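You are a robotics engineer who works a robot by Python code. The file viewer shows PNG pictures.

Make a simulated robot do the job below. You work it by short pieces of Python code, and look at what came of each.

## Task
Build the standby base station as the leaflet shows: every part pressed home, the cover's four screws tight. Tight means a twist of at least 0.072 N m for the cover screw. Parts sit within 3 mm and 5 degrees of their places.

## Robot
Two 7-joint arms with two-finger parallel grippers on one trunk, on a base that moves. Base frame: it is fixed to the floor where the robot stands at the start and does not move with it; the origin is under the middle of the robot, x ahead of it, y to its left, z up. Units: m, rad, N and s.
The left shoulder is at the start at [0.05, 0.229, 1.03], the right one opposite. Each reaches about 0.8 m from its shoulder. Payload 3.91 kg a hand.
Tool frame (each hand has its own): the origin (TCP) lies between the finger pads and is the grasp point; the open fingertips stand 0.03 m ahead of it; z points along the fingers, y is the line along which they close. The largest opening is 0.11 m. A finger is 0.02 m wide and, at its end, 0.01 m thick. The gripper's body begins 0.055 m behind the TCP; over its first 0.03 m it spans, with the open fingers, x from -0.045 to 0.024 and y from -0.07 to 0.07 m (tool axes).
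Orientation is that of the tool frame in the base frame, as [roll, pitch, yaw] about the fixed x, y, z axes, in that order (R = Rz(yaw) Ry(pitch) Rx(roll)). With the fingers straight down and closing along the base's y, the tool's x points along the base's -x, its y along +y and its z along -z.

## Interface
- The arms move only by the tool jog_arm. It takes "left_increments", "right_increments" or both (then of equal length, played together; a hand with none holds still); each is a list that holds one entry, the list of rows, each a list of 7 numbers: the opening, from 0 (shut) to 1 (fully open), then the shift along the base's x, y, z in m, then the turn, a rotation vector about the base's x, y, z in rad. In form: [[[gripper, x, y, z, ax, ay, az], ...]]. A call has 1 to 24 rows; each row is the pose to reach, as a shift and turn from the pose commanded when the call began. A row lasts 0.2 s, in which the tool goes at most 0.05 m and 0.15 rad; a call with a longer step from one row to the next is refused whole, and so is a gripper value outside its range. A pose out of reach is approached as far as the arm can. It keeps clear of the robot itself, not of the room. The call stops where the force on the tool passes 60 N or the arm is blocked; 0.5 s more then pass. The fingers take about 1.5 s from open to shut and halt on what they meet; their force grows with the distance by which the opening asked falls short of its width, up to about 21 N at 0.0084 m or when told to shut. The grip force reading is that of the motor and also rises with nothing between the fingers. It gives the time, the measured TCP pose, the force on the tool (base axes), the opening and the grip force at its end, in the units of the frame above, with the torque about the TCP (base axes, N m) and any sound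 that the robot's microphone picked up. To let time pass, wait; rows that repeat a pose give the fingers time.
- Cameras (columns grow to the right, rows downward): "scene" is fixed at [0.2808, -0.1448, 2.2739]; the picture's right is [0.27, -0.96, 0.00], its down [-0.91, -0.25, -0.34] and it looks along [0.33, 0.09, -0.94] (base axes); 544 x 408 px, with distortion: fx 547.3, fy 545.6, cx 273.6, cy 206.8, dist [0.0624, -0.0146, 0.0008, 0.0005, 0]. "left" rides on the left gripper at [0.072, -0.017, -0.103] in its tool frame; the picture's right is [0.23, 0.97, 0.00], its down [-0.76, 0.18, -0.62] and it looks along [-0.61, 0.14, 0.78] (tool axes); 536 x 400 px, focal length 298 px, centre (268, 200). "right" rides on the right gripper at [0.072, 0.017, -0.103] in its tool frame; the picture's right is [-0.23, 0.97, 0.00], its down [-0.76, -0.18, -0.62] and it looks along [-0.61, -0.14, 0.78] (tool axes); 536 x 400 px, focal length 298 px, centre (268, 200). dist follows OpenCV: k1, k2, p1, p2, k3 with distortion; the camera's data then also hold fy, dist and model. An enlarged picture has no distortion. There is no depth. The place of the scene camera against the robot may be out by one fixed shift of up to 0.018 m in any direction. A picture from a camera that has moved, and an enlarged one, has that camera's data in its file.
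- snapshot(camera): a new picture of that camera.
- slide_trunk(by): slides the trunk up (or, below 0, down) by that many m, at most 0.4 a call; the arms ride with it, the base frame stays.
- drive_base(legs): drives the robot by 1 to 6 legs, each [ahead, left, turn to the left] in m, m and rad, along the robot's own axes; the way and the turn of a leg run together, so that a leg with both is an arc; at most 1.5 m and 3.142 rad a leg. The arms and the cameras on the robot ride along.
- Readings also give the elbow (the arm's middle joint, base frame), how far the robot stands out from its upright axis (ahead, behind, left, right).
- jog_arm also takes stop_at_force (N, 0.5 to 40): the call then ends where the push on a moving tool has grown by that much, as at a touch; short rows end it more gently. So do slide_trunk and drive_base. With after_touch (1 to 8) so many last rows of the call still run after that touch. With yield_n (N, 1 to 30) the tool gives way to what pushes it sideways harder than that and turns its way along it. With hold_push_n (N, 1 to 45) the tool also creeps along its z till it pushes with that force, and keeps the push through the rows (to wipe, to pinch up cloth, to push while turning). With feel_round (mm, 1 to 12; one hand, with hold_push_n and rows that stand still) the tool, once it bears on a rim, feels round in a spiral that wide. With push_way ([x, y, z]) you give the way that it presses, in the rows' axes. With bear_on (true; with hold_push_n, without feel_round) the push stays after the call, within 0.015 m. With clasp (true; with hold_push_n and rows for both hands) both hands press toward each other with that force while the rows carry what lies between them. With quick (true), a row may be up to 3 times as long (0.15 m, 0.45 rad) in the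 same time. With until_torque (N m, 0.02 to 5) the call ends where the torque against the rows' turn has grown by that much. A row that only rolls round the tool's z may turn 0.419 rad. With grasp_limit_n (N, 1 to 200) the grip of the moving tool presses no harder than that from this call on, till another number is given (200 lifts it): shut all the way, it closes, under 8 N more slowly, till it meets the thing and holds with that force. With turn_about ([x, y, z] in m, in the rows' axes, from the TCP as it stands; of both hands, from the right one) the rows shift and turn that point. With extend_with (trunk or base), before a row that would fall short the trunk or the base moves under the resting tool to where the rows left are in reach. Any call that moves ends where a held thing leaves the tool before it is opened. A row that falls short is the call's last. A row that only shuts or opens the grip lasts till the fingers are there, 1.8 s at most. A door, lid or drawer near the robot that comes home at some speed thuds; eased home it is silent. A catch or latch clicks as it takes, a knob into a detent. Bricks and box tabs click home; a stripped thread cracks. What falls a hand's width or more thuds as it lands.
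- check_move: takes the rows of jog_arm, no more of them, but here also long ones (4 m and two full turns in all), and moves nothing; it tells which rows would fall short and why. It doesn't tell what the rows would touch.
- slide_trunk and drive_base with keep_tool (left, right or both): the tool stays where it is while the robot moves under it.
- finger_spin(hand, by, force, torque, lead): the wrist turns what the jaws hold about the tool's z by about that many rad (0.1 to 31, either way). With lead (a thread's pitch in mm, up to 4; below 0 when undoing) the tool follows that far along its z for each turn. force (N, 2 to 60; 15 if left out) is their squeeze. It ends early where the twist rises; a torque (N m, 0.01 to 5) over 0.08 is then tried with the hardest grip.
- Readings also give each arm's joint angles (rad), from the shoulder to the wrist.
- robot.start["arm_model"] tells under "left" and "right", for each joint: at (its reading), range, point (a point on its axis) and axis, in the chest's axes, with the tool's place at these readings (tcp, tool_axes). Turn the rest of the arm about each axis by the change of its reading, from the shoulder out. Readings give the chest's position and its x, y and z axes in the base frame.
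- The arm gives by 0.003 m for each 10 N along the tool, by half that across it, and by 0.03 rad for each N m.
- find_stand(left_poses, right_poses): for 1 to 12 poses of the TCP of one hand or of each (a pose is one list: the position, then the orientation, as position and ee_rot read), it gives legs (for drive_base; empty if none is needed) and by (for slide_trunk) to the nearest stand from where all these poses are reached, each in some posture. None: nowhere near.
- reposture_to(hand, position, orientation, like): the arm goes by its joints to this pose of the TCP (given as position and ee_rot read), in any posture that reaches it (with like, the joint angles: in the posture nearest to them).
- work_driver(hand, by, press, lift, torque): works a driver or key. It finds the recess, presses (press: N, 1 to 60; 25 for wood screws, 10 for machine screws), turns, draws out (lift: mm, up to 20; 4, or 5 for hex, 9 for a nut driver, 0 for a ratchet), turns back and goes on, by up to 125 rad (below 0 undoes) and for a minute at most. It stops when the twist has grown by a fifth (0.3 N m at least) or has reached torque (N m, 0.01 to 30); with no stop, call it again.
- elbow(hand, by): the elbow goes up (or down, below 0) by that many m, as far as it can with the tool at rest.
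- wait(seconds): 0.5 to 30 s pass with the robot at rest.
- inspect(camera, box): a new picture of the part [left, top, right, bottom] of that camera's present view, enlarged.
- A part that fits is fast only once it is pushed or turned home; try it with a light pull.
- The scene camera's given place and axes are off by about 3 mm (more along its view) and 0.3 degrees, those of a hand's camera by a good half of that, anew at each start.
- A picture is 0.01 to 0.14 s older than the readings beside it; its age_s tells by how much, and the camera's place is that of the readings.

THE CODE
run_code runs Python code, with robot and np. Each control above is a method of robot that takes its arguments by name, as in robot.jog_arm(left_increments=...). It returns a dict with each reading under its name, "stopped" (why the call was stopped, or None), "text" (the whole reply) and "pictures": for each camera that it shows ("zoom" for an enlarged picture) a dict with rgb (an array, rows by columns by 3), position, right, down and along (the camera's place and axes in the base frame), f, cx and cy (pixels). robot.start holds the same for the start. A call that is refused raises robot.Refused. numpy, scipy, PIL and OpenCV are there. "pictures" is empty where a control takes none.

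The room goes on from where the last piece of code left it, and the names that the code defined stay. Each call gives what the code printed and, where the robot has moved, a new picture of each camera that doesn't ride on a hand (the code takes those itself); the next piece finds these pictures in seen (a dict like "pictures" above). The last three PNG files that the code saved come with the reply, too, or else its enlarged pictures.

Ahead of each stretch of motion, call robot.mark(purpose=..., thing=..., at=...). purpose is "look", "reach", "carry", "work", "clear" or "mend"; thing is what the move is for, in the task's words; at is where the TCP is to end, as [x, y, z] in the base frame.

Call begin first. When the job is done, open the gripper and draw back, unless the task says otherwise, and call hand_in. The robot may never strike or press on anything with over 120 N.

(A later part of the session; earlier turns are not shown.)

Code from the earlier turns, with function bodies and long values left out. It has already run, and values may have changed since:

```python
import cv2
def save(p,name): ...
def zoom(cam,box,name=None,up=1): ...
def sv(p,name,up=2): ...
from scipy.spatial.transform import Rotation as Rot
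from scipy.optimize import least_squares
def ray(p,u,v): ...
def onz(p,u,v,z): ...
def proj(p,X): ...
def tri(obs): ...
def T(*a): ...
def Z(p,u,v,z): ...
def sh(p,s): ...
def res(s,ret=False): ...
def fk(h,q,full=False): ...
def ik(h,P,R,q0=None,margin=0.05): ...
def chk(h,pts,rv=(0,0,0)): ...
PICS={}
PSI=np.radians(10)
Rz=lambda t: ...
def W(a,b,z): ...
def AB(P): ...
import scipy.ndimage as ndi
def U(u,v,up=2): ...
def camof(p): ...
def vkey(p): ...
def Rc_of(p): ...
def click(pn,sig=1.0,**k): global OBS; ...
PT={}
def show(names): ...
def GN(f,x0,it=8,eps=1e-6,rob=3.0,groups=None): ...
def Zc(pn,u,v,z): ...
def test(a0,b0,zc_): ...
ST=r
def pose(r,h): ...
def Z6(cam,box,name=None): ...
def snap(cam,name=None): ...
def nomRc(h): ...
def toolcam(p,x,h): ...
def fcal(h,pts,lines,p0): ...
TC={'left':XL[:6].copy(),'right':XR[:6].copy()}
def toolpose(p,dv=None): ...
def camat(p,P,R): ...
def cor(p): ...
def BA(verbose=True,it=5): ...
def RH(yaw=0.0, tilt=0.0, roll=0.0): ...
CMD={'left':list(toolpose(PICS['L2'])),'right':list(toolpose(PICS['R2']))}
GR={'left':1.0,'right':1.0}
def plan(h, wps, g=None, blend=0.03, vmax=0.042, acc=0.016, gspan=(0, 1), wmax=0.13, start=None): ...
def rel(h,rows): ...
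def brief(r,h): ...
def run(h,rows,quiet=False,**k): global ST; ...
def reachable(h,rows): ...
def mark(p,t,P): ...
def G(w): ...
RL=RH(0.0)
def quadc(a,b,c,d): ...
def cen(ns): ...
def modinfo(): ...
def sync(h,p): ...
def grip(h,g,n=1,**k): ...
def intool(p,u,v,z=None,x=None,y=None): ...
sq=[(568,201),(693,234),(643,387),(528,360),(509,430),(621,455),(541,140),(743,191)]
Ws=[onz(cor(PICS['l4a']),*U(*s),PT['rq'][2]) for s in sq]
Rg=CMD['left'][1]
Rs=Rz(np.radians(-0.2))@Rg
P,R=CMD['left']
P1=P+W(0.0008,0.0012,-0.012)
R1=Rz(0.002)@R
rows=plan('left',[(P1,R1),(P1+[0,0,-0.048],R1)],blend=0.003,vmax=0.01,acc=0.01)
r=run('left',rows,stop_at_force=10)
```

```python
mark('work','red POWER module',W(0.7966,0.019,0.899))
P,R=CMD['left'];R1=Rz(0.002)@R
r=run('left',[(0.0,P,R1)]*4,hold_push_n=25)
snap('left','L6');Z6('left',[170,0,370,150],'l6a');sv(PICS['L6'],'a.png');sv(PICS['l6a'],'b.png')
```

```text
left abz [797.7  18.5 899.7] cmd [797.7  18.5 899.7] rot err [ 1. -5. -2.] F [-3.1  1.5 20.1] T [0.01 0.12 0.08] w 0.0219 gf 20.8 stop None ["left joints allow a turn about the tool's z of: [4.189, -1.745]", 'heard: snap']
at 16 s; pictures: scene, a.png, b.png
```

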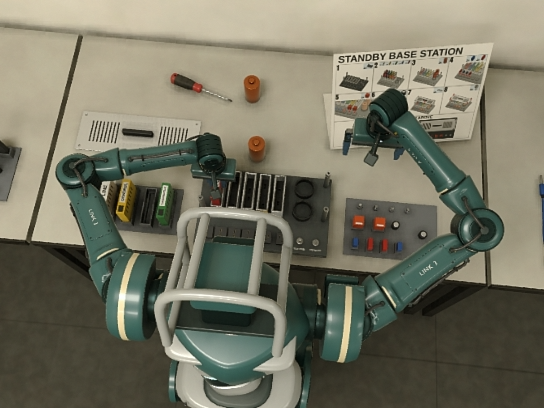

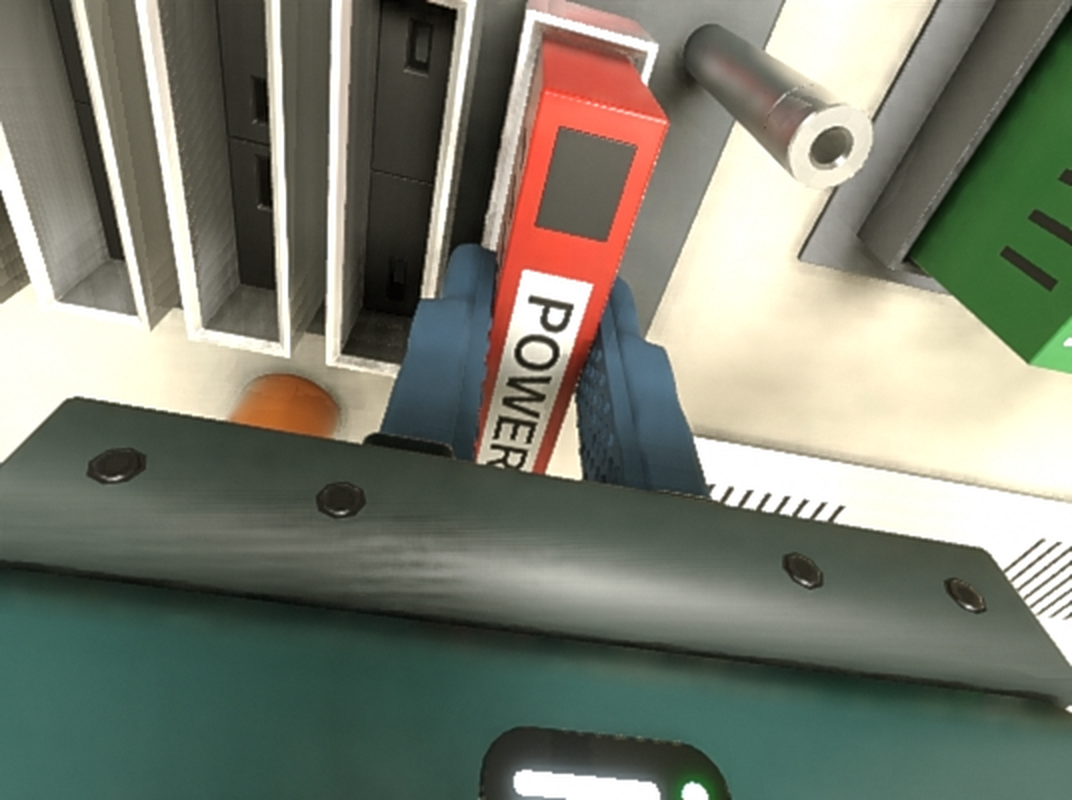

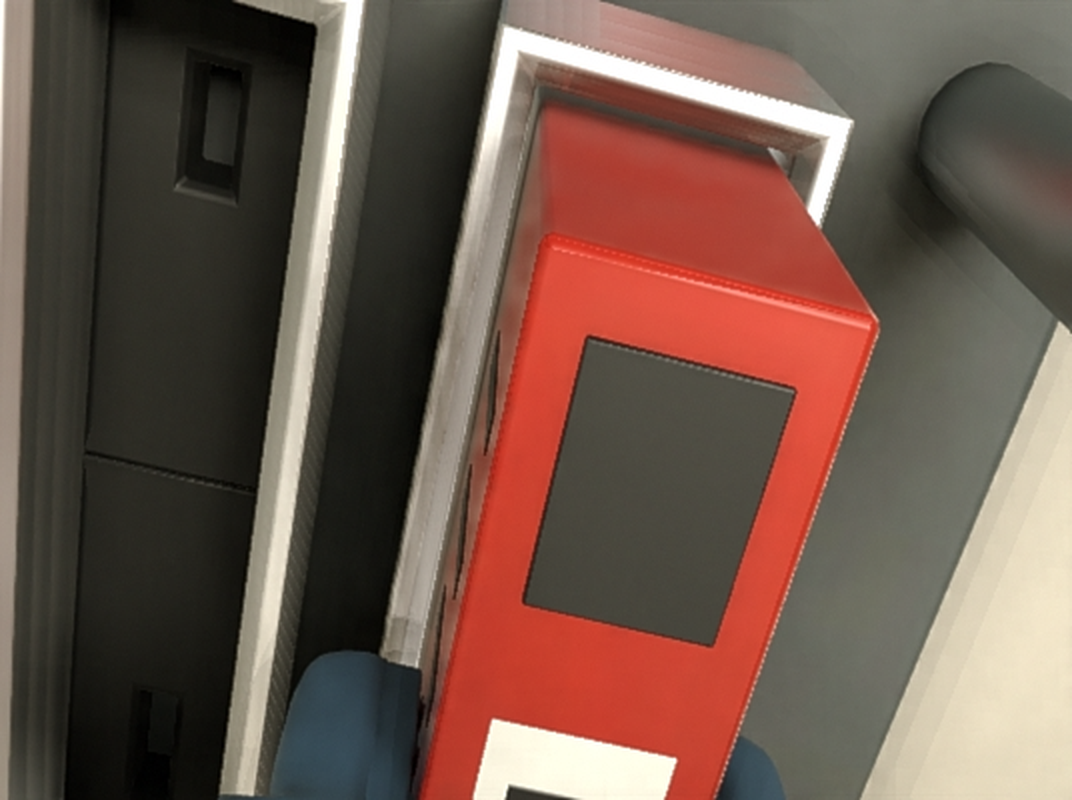

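```python
click('l6a',1.5,s1nl=(854,120),s1nr=(500,23));click('L6',0.7,pNL=(830,147),s2fr=(326,364),s3fl=(290,358),s3fr=(186,339),s4fl=(151,330),rkFR=(799,259),s2nl=(478,1))
BA(False)
P,R=toolpose(PICS['l6a']);print('tool',AB(P)*1000,AB(Rot.from_matrix(R@RL.T).as_rotvec())*1000)
def rect(q,o,ex,ey,hx,hy,res=0.0001):
    # picture of the plane through o; rows run along -ex, columns along -ey
    xs=np.arange(hx,-hx-res/2,-res);ys=np.arange(hy,-hy-res/2,-res)
    X=np.array(o)+xs[:,None,None]*np.array(ex)+ys[None,:,None]*np.array(ey);uv=(proj(q,X)-0.5).astype(np.float32)
    return cv2.remap(np.asarray(q['rgb']).astype(np.uint8),uv[...,0],uv[...,1],cv2.INTER_CUBIC),xs,ys
def square_in_hand(p,z):
    im,xs,ys=rect(toolcam(p,TC['left'],'left'),[0.0365,0,z],[1,0,0],[0,1,0],0.0125,0.009)
    v=im.astype(float).max(2);c=np.median(v[90:160,60:120]);b=np.median(np.r_[v[:,3:8].ravel(),v[:,-8:-3].ravel()])
    lab,n=ndi.label(v<(c+b)/2);m=lab==lab[125,90];i,j=np.nonzero(m)
    return xs[i].mean(),ys[j].mean(),(np.ptp(xs[i]),np.ptp(ys[j]))
print(square_in_hand(PICS['l5a'],0.005),square_in_hand(PICS['l6a'],0.005))
def run(h,rows,quiet=False,**k):
    global ST
    for i in range(0,len(rows),24):
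        ch=rows[i:i+24];r=robot.jog_arm(**{h+'_increments':[rel(h,ch)]},**k);ST=r;GR[h]=ch[-1][0];P=pose(r,h)[0]
        if 'hold_push_n' in k:
            w=np.array(k.get('push_way',ch[-1][2][:,2]),float);Pc=ch[-1][1]
            CMD[h]=[Pc+w*((P-Pc)@w-0.0003*(np.array(r[h+'_force'])@w)),ch[-1][2]]
            if 'feel_round' in k: CMD[h][0]=P-0.0003*w*(np.array(r[h+'_force'])@w)
        elif r['stopped']:
            Q=np.array([CMD[h][0]]+[c[1] for c in ch]);best=None
            for j in range(len(ch)):
                d=Q[j+1]-Q[j];t=np.clip((P-Q[j])@d/max(d@d,1e-12),0,1);X=Q[j]+t*d
                if best is None or np.linalg.norm(X-P)<best[0]: best=(np.linalg.norm(X-P),X,ch[j][2])
            CMD[h]=[best[1],best[2]]
        else: CMD[h]=[ch[-1][1].copy(),ch[-1][2].copy()]
        if r['stopped']: break
    if not quiet: brief(r,h)
    return r
def brief(r,h):
    P,R=pose(r,h);e=Rot.from_matrix(R@CMD[h][1].T).as_rotvec()
    extra=[l for l in r['text'].split('\n') if not l.startswith(('left_','right_','time','trunk','robot x','stands','chest','left joints allow','right joints allow','stopped in'))]
    print(h,'abz',np.round(AB(P)*1000,1),'cmd',np.round(AB(CMD[h][0])*1000,1),'rot err',np.round(AB(e)*1000),'F',np.round(AB(r[h+'_force']),1),'T',np.round(AB(r[h+'_ft_torque']),2),'w',r[h+'_gripper_width'],'gf',r[h+'_grasp_force'],'STOP '+r['stopped'][:110] if r['stopped'] else '',extra if extra else '')
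CMD['left'][0]=W(0.7966,0.0186,0.8997-0.006)
P,R=CMD['left']
r=run('left',[(0.0,P+[0,0,0.004],R),(0.0,P+[0,0,0.008],R)])
```

```text
tool [796.6859  18.6854 899.9367] [-1.0596 -8.0464 -1.5409]
(np.float64(0.00013101493470959137), np.float64(0.00025005864414736636), (np.float64(0.01809999999999989), np.float64(0.014099999999999915))) (np.float64(9.778873625305972e-05), np.float64(0.00018915110954566733), (np.float64(0.01819999999999989), np.float64(0.014099999999999915)))
left abz [797.8  18.7 899.7] cmd [796.6  18.6 901.7] rot err [-0. -5. -2.] F [-2.3 -0.4  2.1] T [ 0.09 -0.06  0.07] w 0.0219 gf 21.5
at 17 s; pictures: scene
```

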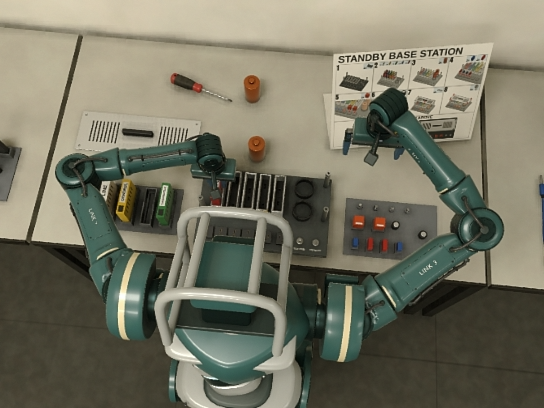

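```python
CMD['left'][0][2]=0.8992
P,R=CMD['left']
r=run('left',[(0.0,P+[0,0,0.004],R)])
held=r['left_force'][2]<-4 and r['left_position'][2]<0.9012
print(held)
RACK={'r':0.2146,'b':0.3767,'g':0.1605,'y':0.2686,'w':0.3226}
SLOT={'r':0.0188,'b':-0.0232,'g':-0.0653,'y':-0.1073,'w':-0.1493}
NAME={'b':'blue RECEIVER module','g':'green TRANSMITTER module','y':'yellow CONTROL module','w':'white LINE module','r':'red POWER module'}
RGm=Rot.from_rotvec(W(0.0,0.0,0.0035)).as_matrix()@RL
def release_and_fetch(prev,c):
    P,R=CMD['left'];a,b,z=AB(P)
    mark('clear',NAME[prev],W(a,b,0.95))
    run('left',[(G(0.032),P-[0,0,0.002],R)],quiet=True)
    run('left',[(G(0.032),*CMD['left'])],quiet=True) if ST['left_gripper_width']<0.028 else None
    tgt=W(0.7360,RACK[c],0.879);mark('reach',NAME[c],tgt)
    rows=plan('left',[(W(a,b,0.962),R),(W(0.7360,RACK[c],0.955),RGm),(tgt,RGm)],g=G(0.036),blend=[0.025,0.035],gspan=(0.3,0.7))
    rows+=[(0.0,tgt,RGm)]
    return run('left',rows)
if held:
    r=release_and_fetch('r','b')
    p=Z6('left',[170,0,370,150],'tmp');print(square_in_hand(p,r['left_position'][2]-0.8727));sv(snap('left'),'a.png',1.5)
```

```text
left abz [797.8  18.7 899.7] cmd [796.6  18.6 903.2] rot err [-0. -5. -2.] F [-1.  -1.7 -6.3] T [-0.05 -0.21  0.08] w 0.0219 gf 21.2  
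True
left abz [736.9 376.9 879.9] cmd [736.  376.7 879. ] rot err [-1. -3. -0.] F [-0.2 -0.4  1.3] T [0.02 0.01 0.03] w 0.0218 gf 20.9  
(np.float64(0.00012592315182390903), np.float64(0.0004768107257883814), (np.float64(0.018499999999999888), np.float64(0.014399999999999913)))
at 22 s; pictures: scene, a.png
```

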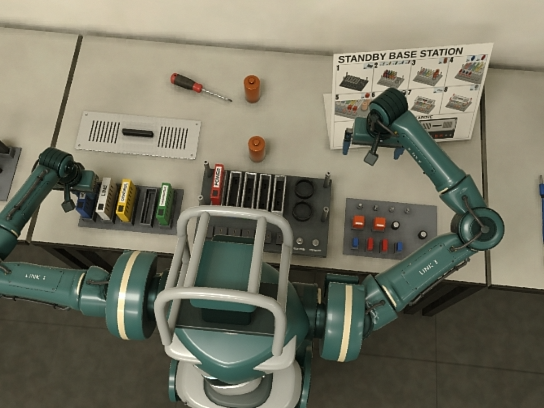

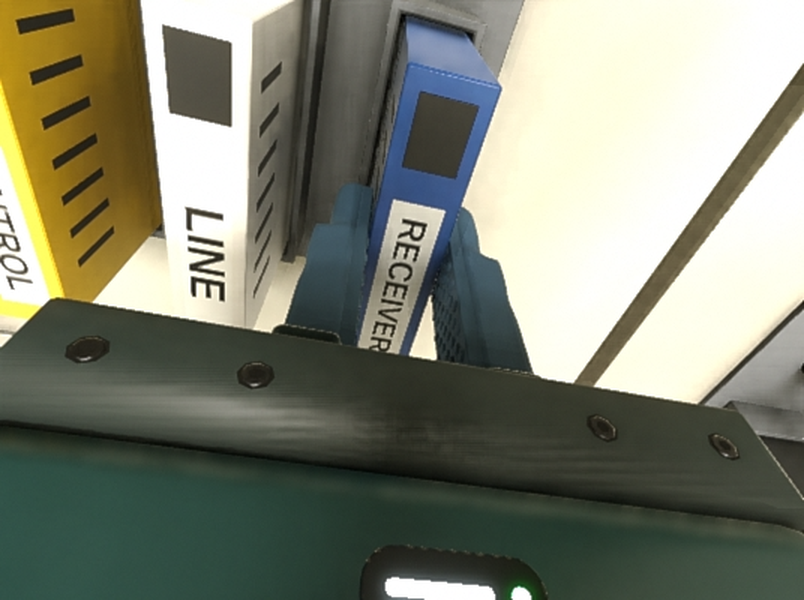

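```python
Rsl=Rot.from_rotvec(W(-0.001,-0.003,-0.001)).as_matrix()@RL
def carry_module(c,dx=0.0):
    P,R=CMD['left'];a,b,z=AB(P);sa=0.7962+dx;sb=SLOT[c]-0.0002
    mark('carry',NAME[c],W(sa,sb,0.90))
    Rs=Rz(-0.0045)@R
    mid=max(b-0.085,0.105)
    rows=plan('left',[(W(a,b,0.987),R),(W(a+0.02,mid,1.015),None),(W(sa,sb,1.013),Rs),(W(sa,sb,0.95),Rs)],blend=[0.03,0.04,0.015])
    r=run('left',rows)
    p=snap('left','hov');P,R=toolpose(p);e=W(sa,sb,0)-P;e[2]=0;er=Rot.from_matrix(Rsl@R.T).as_rotvec()
    print('offset',np.round(AB(e)*1000,1),np.round(AB(er)*1000,1))
    if np.linalg.norm(e)>0.004: return None
    Pc,Rc=CMD['left'];P1=Pc+0.7*e+[0,0,-0.012];R1=Rz(er[2]*0.7)@Rc
    r=run('left',plan('left',[(P1,R1),(P1+[0,0,0.908-(P[2]-0.012)],R1)],blend=0.003,vmax=0.01,acc=0.01),stop_at_force=8)
    if r['left_position'][2]>0.913: return None
    mark('work',NAME[c],W(sa,sb,0.90))
    r=run('left',[(0.0,*CMD['left'])]*5,hold_push_n=25)
    return r
def tug(h,lift=0.0035,extra=0.002):
    # takes the push off and pulls lightly
    z0=ST[h+'_position'][2];P,R=CMD[h];CMD[h][0]=P-[0,0,extra];P=CMD[h][0];top=np.array([P[0],P[1],z0+lift])
    r=run(h,[(GR[h],(P+top)/2,R),(GR[h],top,R)]);return r[h+'_force'][2],r[h+'_position'][2]-z0
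r=carry_module('b')
if r: print(tug('left'))
sv(snap('left'),'a.png',1.5)
```

```text
left abz [798.4 -20.9 947.7] cmd [796.2 -23.4 950. ] rot err [ 0. -5.  6.] F [-0.8  0.6 -1.4] T [ 0.01 -0.01 -0.02] w 0.0218 gf 21.2  
offset [-2.  -2.1  0. ] [-1.8  1.1 -5.6]
left abz [795.2 -23.1 909.8] cmd [794.8 -24.9 910.4] rot err [ 4. -6.  2.] F [ 0.2  1.1 -0.3] T [ 0.14 -0.07  0.1 ] w 0.0218 gf 21.1  
left abz [796.4 -22.8 900.1] cmd [794.8 -24.9 894.1] rot err [ 5. -7.  3.] F [-0.3  6.8 20.1] T [0.26 0.11 0.07] w 0.0218 gf 21.6  ['heard: snap']
left abz [796.4 -22.9 900.1] cmd [794.8 -24.9 903.6] rot err [  8. -10.   3.] F [ 0.6  2.7 -3.2] T [ 0.16 -0.21  0.11] w 0.0218 gf 21.1  
(-3.2, 0.0)
at 30 s; pictures: scene, a.png
```

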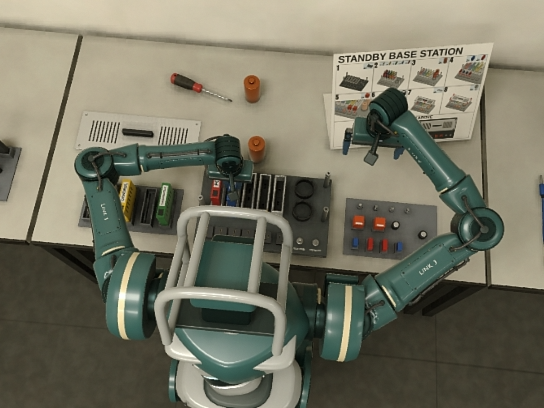

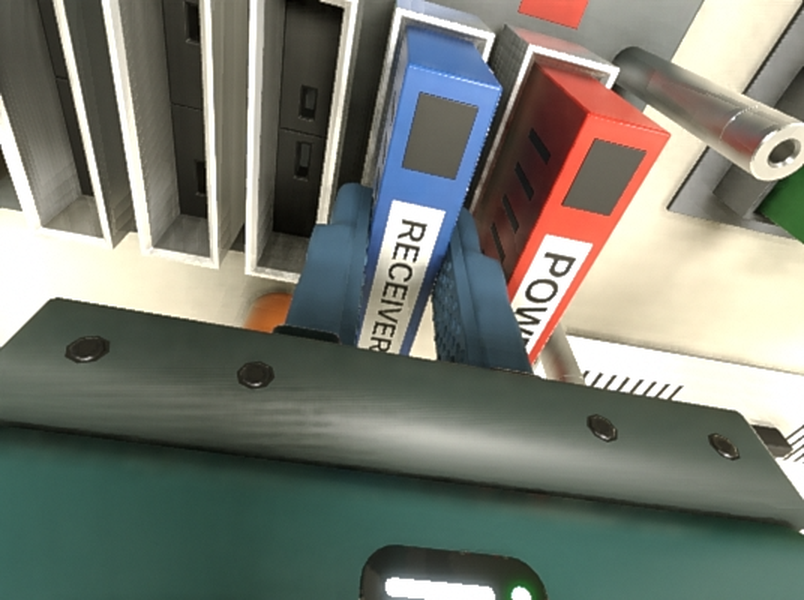

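```python
CMD['left'][0]=CMD['left'][0]+W(0.001,0.0013,-0.0008)
r=release_and_fetch('b','g')
p=Z6('left',[170,0,370,150],'tmp');s=square_in_hand(p,0.0055);print(s)
ok=0.0205<r['left_gripper_width']<0.023 and abs(s[0])<0.002
if ok:
    r=carry_module('g',dx=float(s[0]))
    if r: print(tug('left',extra=0.0005,lift=0.005))
sv(snap('left'),'a.png',1.5)
```

```text
left abz [735.8 160.7 877.3] cmd [736.  160.5 879. ] rot err [-3. -5.  2.] F [-0.6 -0.2  0.9] T [ 0.03  0.02 -0.03] w 0.0216 gf 21.2  
(np.float64(-0.0008659362018368785), np.float64(0.0003696253668204334), (np.float64(0.01839999999999989), np.float64(0.014299999999999913)))
left abz [796.2 -65.9 946.7] cmd [795.3 -65.5 950. ] rot err [ 2. -0.  0.] F [ 0.1  0.9 -1.8] T [ 0.01  0.04 -0.01] w 0.0216 gf 20.9  
offset [-0.1  0.8  0. ] [-2.4 -3.9  0.1]
left abz [794.1 -64.5 909. ] cmd [795.2 -65.  910.6] rot err [ 2. -0. -0.] F [-0.2  0.1 -1.1] T [-0.03 -0.    0.01] w 0.0216 gf 21.0  
left abz [794.7 -65.2 899.2] cmd [795.2 -65.  892.8] rot err [ 1. -4.  2.] F [-0.5  4.1 21.3] T [0.18 0.13 0.01] w 0.0216 gf 21.4  ['heard: snap']
left abz [794.7 -65.1 899.2] cmd [795.2 -65.  904.2] rot err [-1. -4.  2.] F [ 1.5  0.8 -4.5] T [ 0.03 -0.2   0.  ] w 0.0216 gf 21.0  
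(-4.5, 0.0)
at 41 s; pictures: scene, a.png
```

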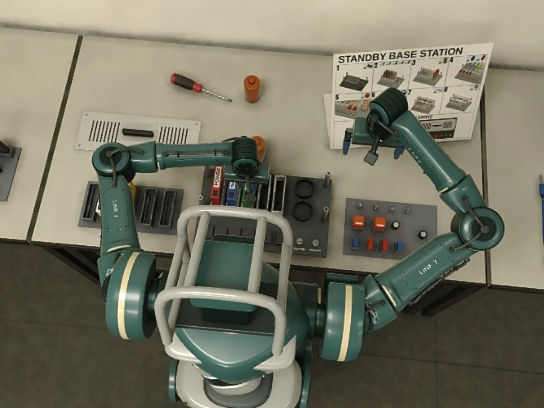

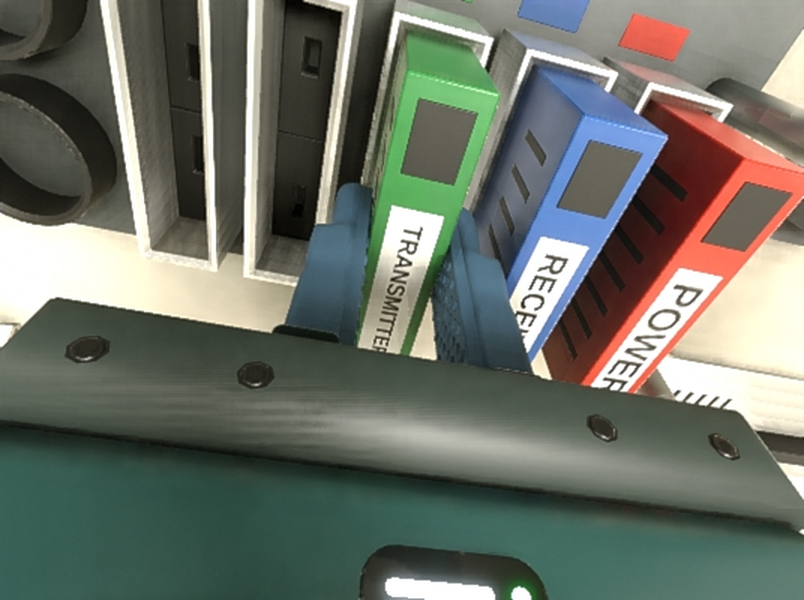

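```python
CMD['left'][0]=CMD['left'][0]+[0,0,-0.0015]
def cycle(prev,c):
    r=release_and_fetch(prev,c)
    p=Z6('left',[170,0,370,150],'tmp');s=square_in_hand(p,0.0055);print(np.round(s[:2],4))
    if not(0.0205<r['left_gripper_width']<0.023 and abs(s[0])<0.002): return False
    r=carry_module(c,dx=float(s[0]))
    if not r: return False
    good='snap' in r['text'] and r['left_position'][2]<0.9025
    if good: print(tug('left',extra=0.0005,lift=0.005))
    return good
if cycle('g','y'): print(cycle('y','w'))
sv(snap('left','L7'),'a.png',2)
```

```text
left abz [735.  269.5 877.7] cmd [736.  268.6 879. ] rot err [-3. -4. -1.] F [-0.1 -0.1 -0.4] T [-0.01 -0.04  0.02] w 0.0219 gf 21.1  
[-0.0002  0.0003]
left abz [ 796.4 -107.7  949. ] cmd [ 796.  -107.5  950. ] rot err [ 1. -2.  4.] F [ 0.8  0.4 -1.3] T [0.02 0.04 0.  ] w 0.0219 gf 21.0  
offset [-0.3  0.7  0. ] [-2.5 -0.3 -4.2]
left abz [ 794.4 -108.1  907.7] cmd [ 795.8 -107.   908.6] rot err [ 5. -8.  2.] F [0.5 1.4 0.7] T [ 0.2  -0.04  0.09] w 0.0219 gf 20.8  
left abz [ 794.2 -106.   901.5] cmd [ 795.8 -107.   895.1] rot err [ 3. -6.  3.] F [ 2.3  3.4 21.4] T [0.16 0.08 0.06] w 0.0219 gf 20.7  ['heard: snap']
left abz [ 794.1 -106.1  901.5] cmd [ 795.8 -107.   906.5] rot err [ 3. -8.  3.] F [ 2.9  0.2 -4.8] T [ 0.   -0.26  0.13] w 0.0219 gf 21.3  
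(-4.8, 0.0)
left abz [733.9 323.3 875.8] cmd [736.  322.6 879. ] rot err [-1.  3.  2.] F [ 0.2 -1.2  0.3] T [-0.08  0.07 -0.01] w 0.0218 gf 21.1  
[-0.0018  0.0007]
left abz [ 790.5 -149.7  946.3] cmd [ 794.4 -149.5  950. ] rot err [-5. -3. -1.] F [-1.  -0.  -2.1] T [0.05 0.01 0.02] w 0.0218 gf 21.0  
offset [3.4 1.1 0. ] [2.4 0.5 1.3]
left abz [ 796.2 -148.5  907.8] cmd [ 796.8 -148.7  912.4] rot err [-4. -3. -2.] F [ 0.3  1.  -1.1] T [-0.01 -0.04  0.01] w 0.0218 gf 20.8  
left abz [ 794.7 -148.6  896.8] cmd [ 796.8 -148.7  891.4] rot err [-4. -3.  0.] F [-0.7  4.1 17.9] T [ 0.12  0.15 -0.05] w 0.0218 gf 20.3  ['heard: snap']
left abz [ 794.7 -148.5  896.8] cmd [ 796.8 -148.7  901.8] rot err [-4. -3.  0.] F [-1.1 -1.1 -4.4] T [-0.06 -0.12  0.04] w 0.0218 gf 20.9  
(-4.4, 0.0)
True
at 66 s; pictures: scene, a.png
```

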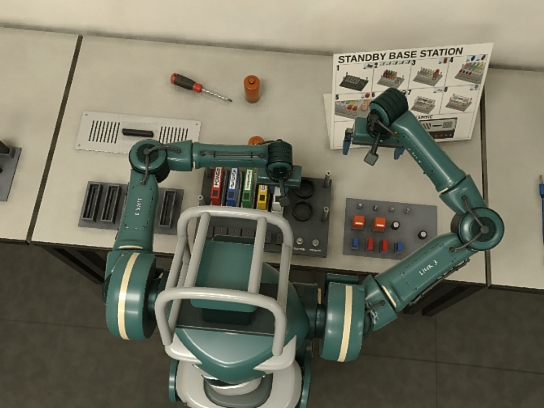

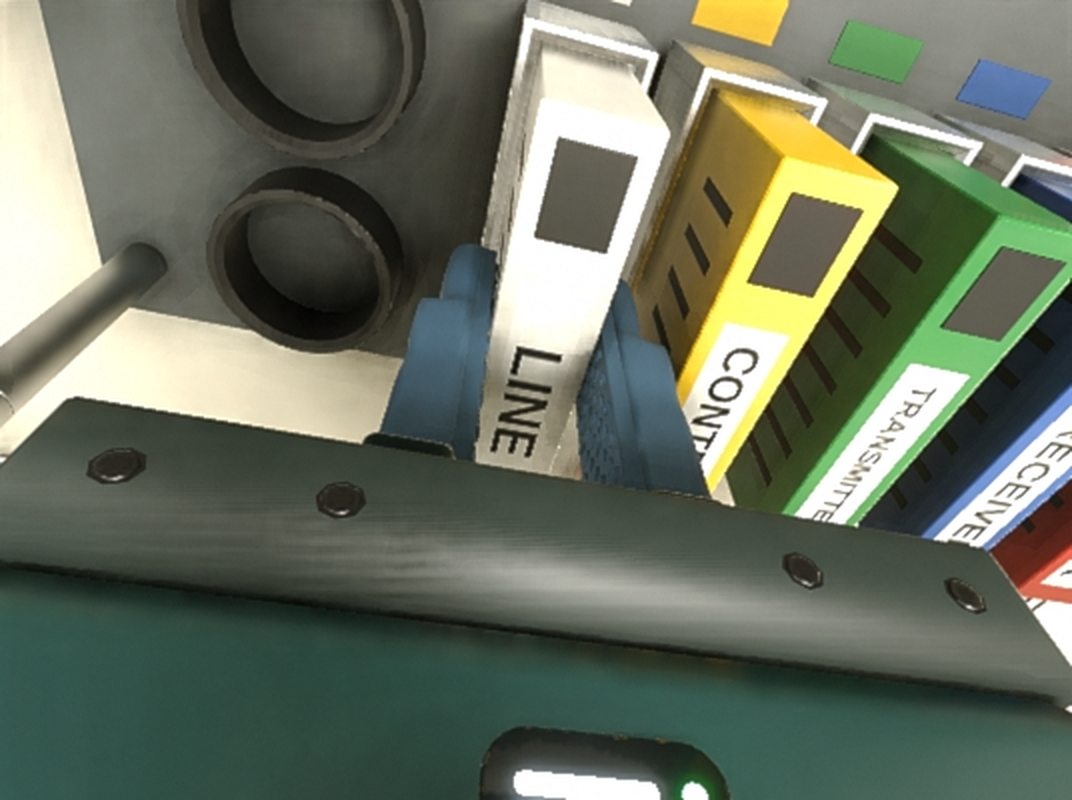

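```python
click('L7',0.6,s5nl=(659,53),s5nr=(525,16),s4nr=(704,67),s4nl=(828,101),t3=quadc((848,20),(924,38),(904,83),(829,62)),t2=quadc((975,59),(1052,79),(1031,121),(955,99)))
BA(False);q=cor(PICS['L7'])
for n,cs in dict(w=[(556,138),(637,158),(607,254),(534,236)],y=[(791,193),(864,210),(812,297),(749,282)],g=[(1001,247),(1065,262),(1001,341),(942,327)]).items():
    X=np.array([AB(onz(q,*U(*c),0.8947)) for c in cs]);print(n,np.round(X.mean(0)*1000,1),np.round(np.abs(X-X.mean(0)).mean(0)*2000,2))
Z6('left',[80,0,220,185],'l7a');sv(PICS['l7a'],'a.png');sv(PICS['sb2'],'b.png')
```

```text
w [ 760.2 -149.   894.7] [17.56 14.07  0.  ]
y [ 759.6 -106.9  894.7] [17.7  13.75  0.  ]
g [759.8 -64.3 894.7] [17.76 13.86  0.  ]
at 66 s; pictures: a.png, b.png
```

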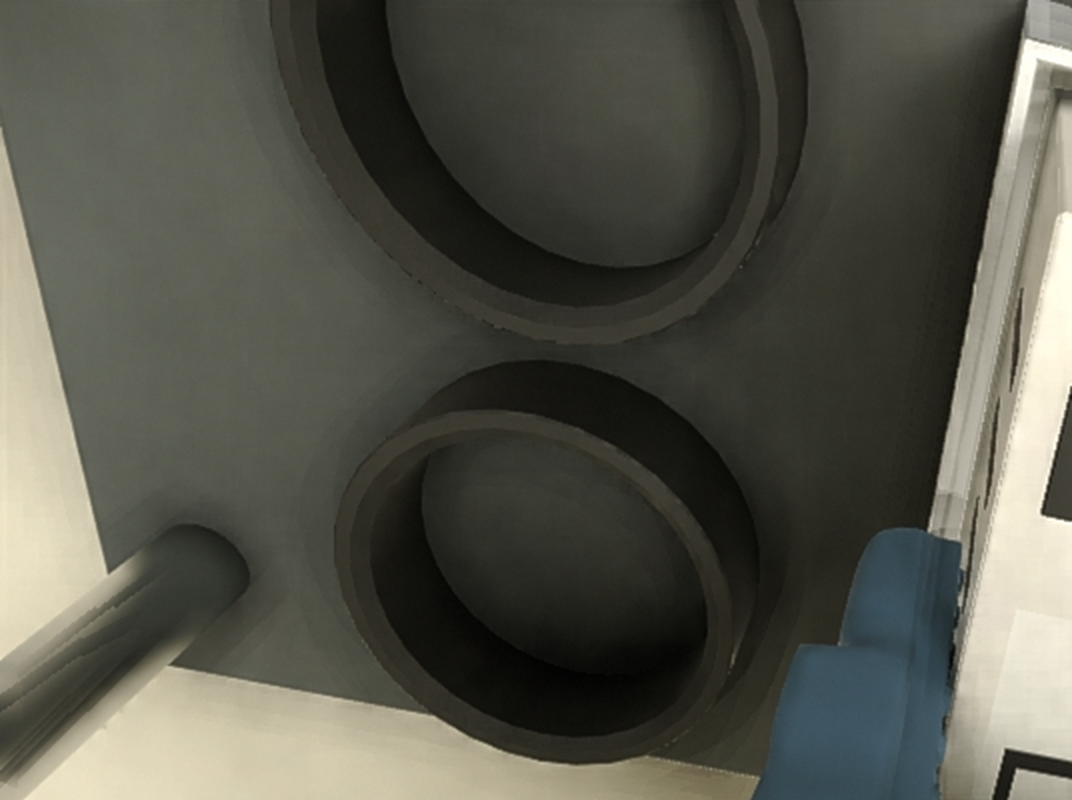

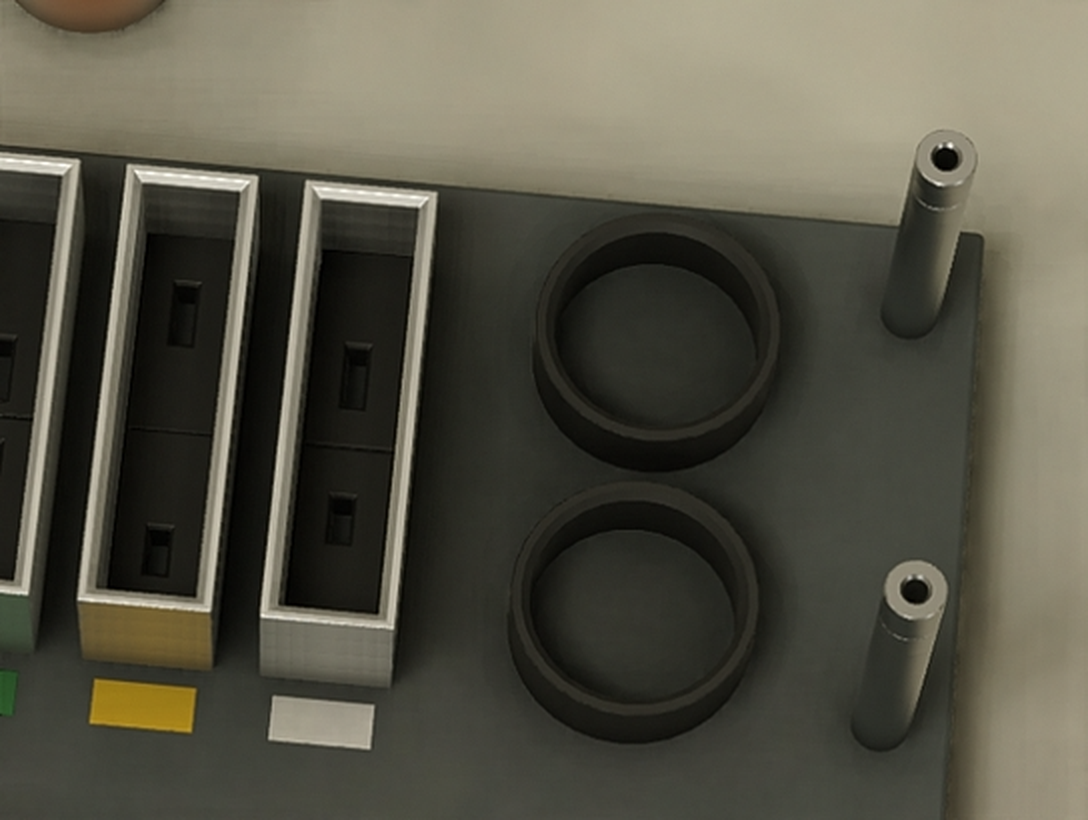

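```python
click('sb2',0.8,pFR=(946,158),pNR=(915,590),s5fl=(306,180),s5fr=(438,192),s5nl=(260,614),s5nr=(395,627),s4fl=(127,163),s4fr=(259,175),s4nl=(79,599),s4nr=(213,612),t4=(143,706),t5=(321,722));BA(False)
def circfit(obs,z0,fixz=False):
    def pts(z): return np.array([AB(onz(cor(PICS[pn]),*U(u,v),z)) for pn,l in obs for u,v in l])
    X=pts(z0);x0=np.r_[X.mean(0)[:2],z0,0.02]
    f=lambda x:np.r_[np.linalg.norm(pts(x[2])[:,:2]-x[:2],axis=1)-x[3],(x[2]-z0)*(100 if fixz else 0.001)]*1000
    s=least_squares(f,x0,x_scale=1e-3);print(np.round(s.x*1000,2),'rms',np.round(np.sqrt(np.mean(s.fun**2)),2));return s.x
RINGF=circfit([('l7a',[(335,545),(365,462),(430,417),(490,409),(590,437),(690,515),(732,620),(700,725),(650,755),(580,764),(480,737),(380,655)]),('sb2',[(535,325),(570,250),(660,213),(745,250),(779,325),(745,405),(655,441),(570,405)])],0.823)
RINGN=circfit([('l7a',[(271,5),(300,130),(400,265),(500,327),(580,344),(680,319),(755,235),(777,140),(760,20)]),('sb2',[(512,595),(545,520),(635,479),(725,520),(758,598),(725,675),(635,715),(545,675)])],0.823)
circfit([('l7a',[(422,500),(450,585),(530,655),(610,675),(428,462)]),('sb2',[(560,320),(600,278),(657,263),(720,283),(756,335)])],0.8033)
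show(['c1','pNR','pFR','t5'])
zc1=PT['c1'][2]
print('cell2',Zc('zd',778,152,zc1))
for pn,l in [('zd',[(753,620),(815,564),(877,620),(815,675)]),('zd',[(721,163),(780,112),(839,163),(780,213)])]: circfit([(pn,l)],zc1-0.004,True)
print(AB(ST['chest position']))
def tq(h,a,b,z,R,a0,b0,hd,zc_,mg=0.1):
    Rb=Rz(PSI+np.radians(hd));P=(W(a,b,z)-W(a0,b0,zc_))@Rb
    q,e=ik(h,P,Rb.T@R,np.array(ST[h+'_joint angles']),margin=mg);return np.round(q,2),round(e,3)
for a0,hd,tilt in [(0.38,0,45),(0.40,-20,15),(0.40,-25,0),(0.42,-25,0),(0.40,-30,0),(0.38,-35,0)]:
    print(a0,hd,tilt,tq('left',1.137,-0.036,0.865,RH(0,tilt),a0,-0.098,hd,1.128),tq('left',0.828,-0.222,0.95,RH(0,tilt),a0,-0.098,hd,1.128),tq('left',0.765,-0.222,0.89,RH(0,tilt),a0,-0.098,hd,1.128)[1])
```

```text
[ 829.42 -218.85  824.74   28.68] rms 0.4
[ 761.39 -219.16  825.     28.65] rms 0.31
[ 830.89 -219.92  801.17   24.56] rms 0.2
c1 [936.9 -71.9 865.5]; pNR [ 743.1 -279.   896.4]; pFR [ 847.3 -279.4  896.4]; t5 [ 730.7 -149.2  803.2]; 
cell2 [ 1.1364 -0.036   0.8655]
[934.97 -72.35 861.49  23.57] rms 0.07
[1134.36  -36.92  861.49   23.39] rms 0.09
[ 0.3811 -0.096   1.1297]
0.38 0 45 (array([ 1.38, -0.16, -1.79,  0.25,  1.23, -0.66,  0.7 ]), np.float64(0.0)) (array([ 1.66, -0.14, -1.78,  1.65,  0.88, -1.55,  1.88]), np.float64(0.0)) 0.0
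0.4 -20 15 (array([ 1.46,  0.47, -1.65,  0.73,  1.44, -1.2 ,  0.65]), np.float64(0.0)) (array([ 1.64,  0.33, -1.63,  1.8 ,  1.37, -1.59,  1.83]), np.float64(0.0)) 0.0
0.4 -25 0 (array([ 1.45,  0.29, -1.54,  0.13,  1.56, -1.45,  0.28]), np.float64(0.006)) (array([ 1.6 ,  0.47, -1.57,  1.75,  1.6 , -1.58,  1.72]), np.float64(0.0)) 0.0
0.42 -25 0 (array([ 1.45,  0.53, -1.58,  0.63,  1.57, -1.44,  0.53]), np.float64(0.0)) (array([ 1.6 ,  0.46, -1.57,  1.81,  1.6 , -1.58,  1.79]), np.float64(0.0)) 0.0
0.4 -30 0 (array([ 1.44,  0.63, -1.58,  0.6 ,  1.58, -1.44,  0.5 ]), np.float64(0.0)) (array([ 1.61,  0.59, -1.57,  1.84,  1.6 , -1.58,  1.77]), np.float64(0.0)) 0.0
0.38 -35 0 (array([ 1.43,  0.72, -1.57,  0.56,  1.59, -1.44,  0.45]), np.float64(0.0)) (array([ 1.61,  0.73, -1.59,  1.87,  1.61, -1.57,  1.75]), np.float64(0.0)) 0.0
at 66 s; pictures: none, as the robot has not moved
```

```python
CMD['left'][0]=CMD['left'][0]+W(-0.0012,0,-0.003)
P,R=CMD['left'];a,b,z=AB(P)
mark('clear',NAME['w'],W(a,b,0.95))
run('left',[(G(0.032),P-[0,0,0.001],R)],quiet=True);print(ST['left_gripper_width'])
RC=Rot.from_rotvec(W(0.002,0.002,0)).as_matrix()@RL
tgt=W(0.9365,-0.072,0.860);mark('reach','near cell',tgt)
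rows=plan('left',[(W(a,b,0.958),R),(W(0.9365,-0.072,0.945),RC),(W(0.9365,-0.072,0.905),RC)],g=G(0.066),blend=[0.025,0.03],gspan=(0.3,0.8))
r=run('left',rows)
snap('left','L8');Z6('left',[170,20,370,230],'l8a');sv(PICS['l8a'],'a.png')
```

```text
0.032
left abz [937.  -71.9 904. ] cmd [936.5 -72.  905. ] rot err [ 1. -3.  4.] F [0.4 0.3 0.3] T [0.04 0.01 0.01] w 0.0666 gf 0.1
at 69 s; pictures: scene, a.png
```

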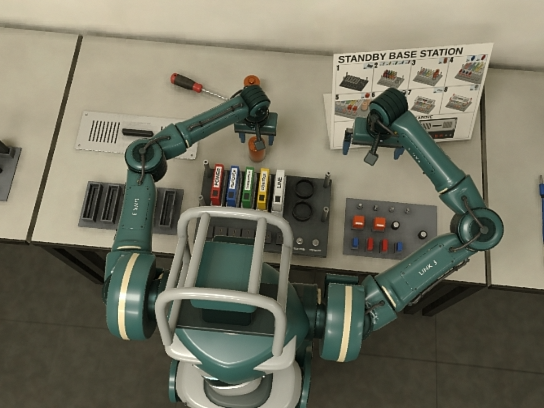

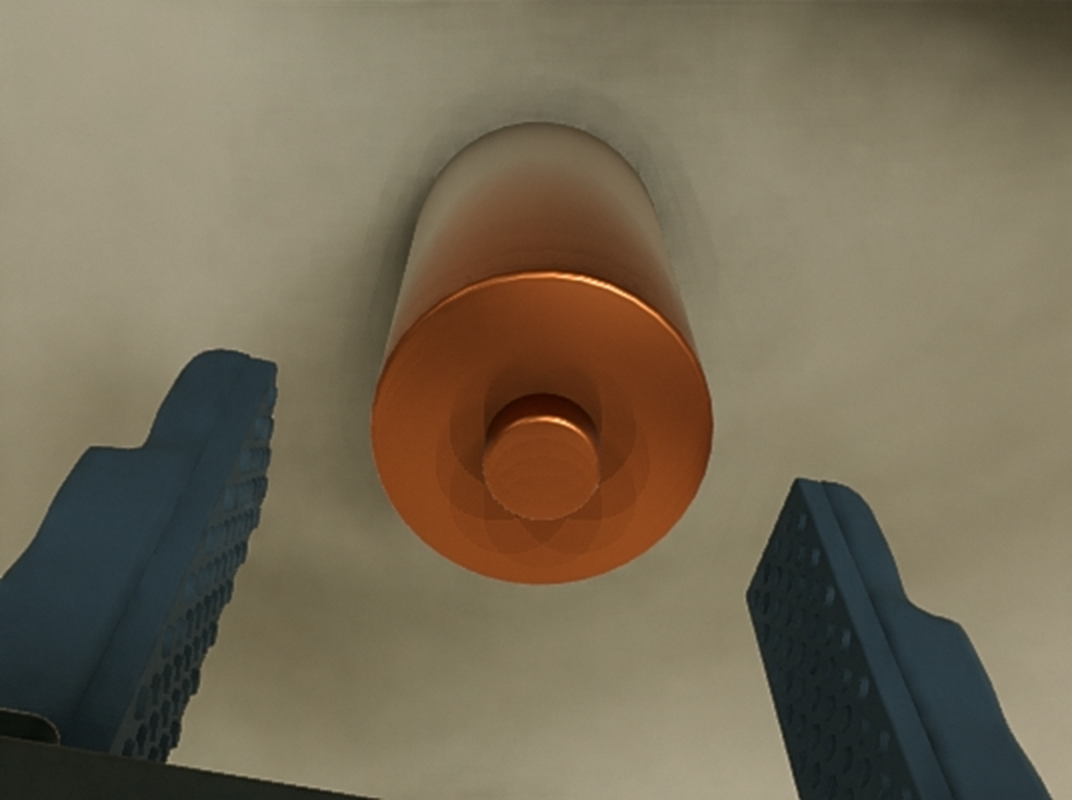

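```python
click('l8a',1.5,c1=(541,467));BA(False);show(['c1'])
c=circfit([('zd',[(753,620),(815,564),(877,620),(815,675)]),('l8a',[(372,425),(420,318),(545,271),(670,321),(714,425),(670,530),(541,584),(415,533)])],0.858)
circfit([('l8a',[(430,190),(480,137),(538,122),(600,138),(648,190)])],0.777,True)
P,R=toolpose(PICS['l8a']);print(AB(P)*1000)
d=W(c[0],c[1],0.861)-P;print(AB(d)*1000)
if np.linalg.norm(d[:2])<0.004:
    tgt=CMD['left'][0]+d
    rows=plan('left',[(tgt,RC)],g=G(0.058),acc=0.012);rows+=[(0.0,tgt,RC)]
    r=run('left',rows)
    Z6('left',[170,20,370,230],'l9a');sv(PICS['l9a'],'a.png')
```

```text
c1 [937.1 -71.3 865.2]; 
[934.72 -71.67 862.35  23.47] rms 0.28
[936.69 -70.65 777.    24.13] rms 0.03
[936.3043 -73.0839 903.6994]
[ -1.589    1.411  -42.6994]
left abz [934.8 -71.4 860.5] cmd [934.9 -70.6 862.3] rot err [ 1. -3.  2.] F [-0.3  0.6  0.8] T [0.   0.01 0.  ] w 0.0475 gf 21.2
at 72 s; pictures: scene, a.png
```

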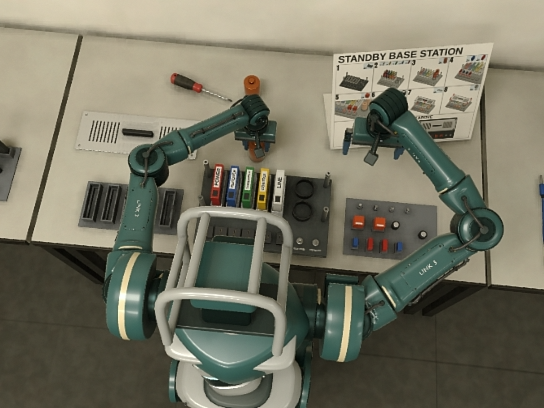

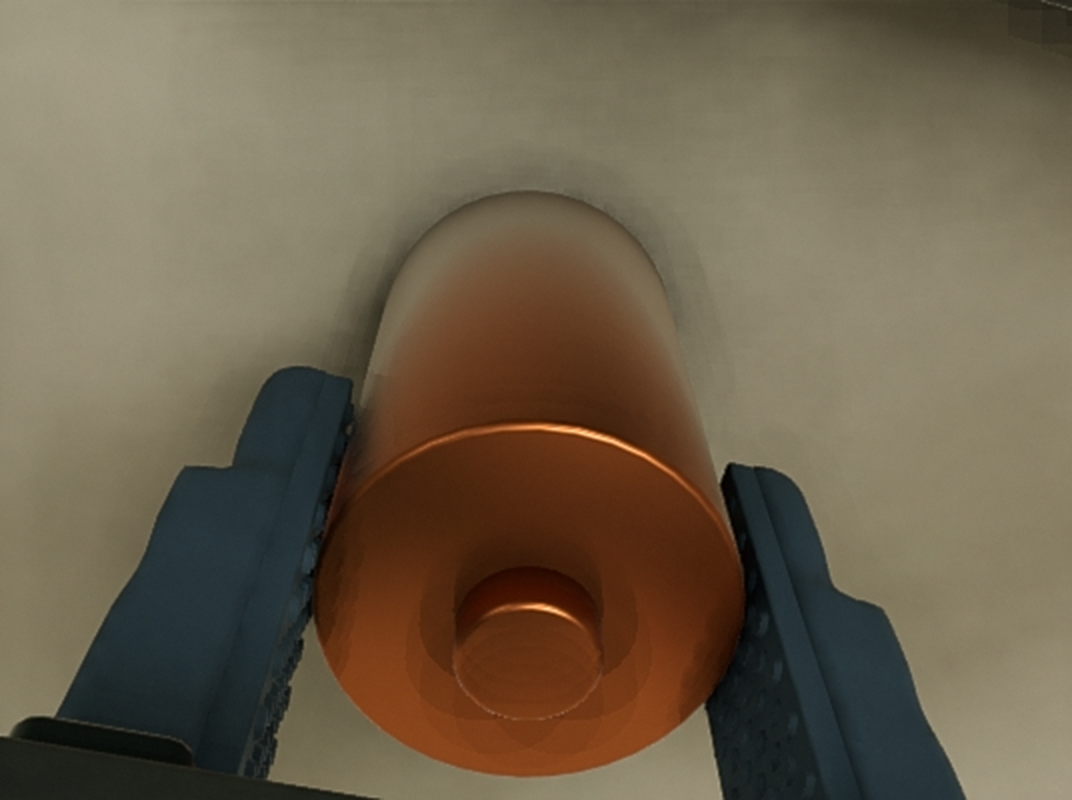

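```python
def circ_tool(p,l,r=None,z=None,z0=0.0):
    def f(x):
        X=np.array([intool(p,u,v,z=x[2] if z is None else z) for u,v in l]);return np.r_[(np.linalg.norm(X[:,:2]-x[:2],axis=1)-(x[3] if r is None else r)),1e-4*(x[2]-z0),1e-4*(x[3]-0.01)]*1000
    s=least_squares(f,[0,0,z0,0.01],x_scale=1e-3);x=s.x.copy()
    if z is not None: x[2]=z
    if r is not None: x[3]=r
    print('in tool',np.round(x*1000,2),'rms',np.round(np.sqrt(np.mean(s.fun[:-2]**2)),2));return x
ct=circ_tool(PICS['l9a'],[(314,595),(380,478),(455,432),(535,421),(620,437),(700,500),(745,600),(700,706),(620,759),(528,776),(430,755),(350,690)],r=0.0237)
cb=circ_tool(PICS['l9a'],[(405,262),(460,205),(528,190),(600,208),(655,265)],z=0.8605-0.777)
RC1=CMD['left'][1]
def to_ring(ring,name,via,off):
    P,R=CMD['left'];a,b,z=AB(P);tg=W(ring[0],ring[1],0.918)-RC@np.array([off[0],off[1],0])
    mark('carry',name,tg-[0,0,0.03])
    rows=plan('left',via+[(tg+[0,0,0.006],RC),(tg,RC)],blend=[0.03]*len(via)+[0.006])
    return run('left',rows)
r=to_ring(RINGF,'near cell',[(W(0.935,-0.075,0.915),None),(W(0.915,-0.219,0.93),None)],(cb[0],0))
snap('left','L10');Z6('left',[170,20,370,230],'l10a');sv(PICS['L10'],'a.png');sv(PICS['l10a'],'b.png')
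```

```text
in tool [-0.87  0.33  1.78 23.7 ] rms 0.25
in tool [-0.6   0.17 83.5  23.57] rms 0.12
left abz [ 829.1 -220.8  917.5] cmd [ 828.8 -218.9  918. ] rot err [ 1. -1.  2.] F [-0.1 -0.1 -2.1] T [ 0.02  0.02 -0.02] w 0.0472 gf 20.3
at 74 s; pictures: scene, a.png, b.png
```

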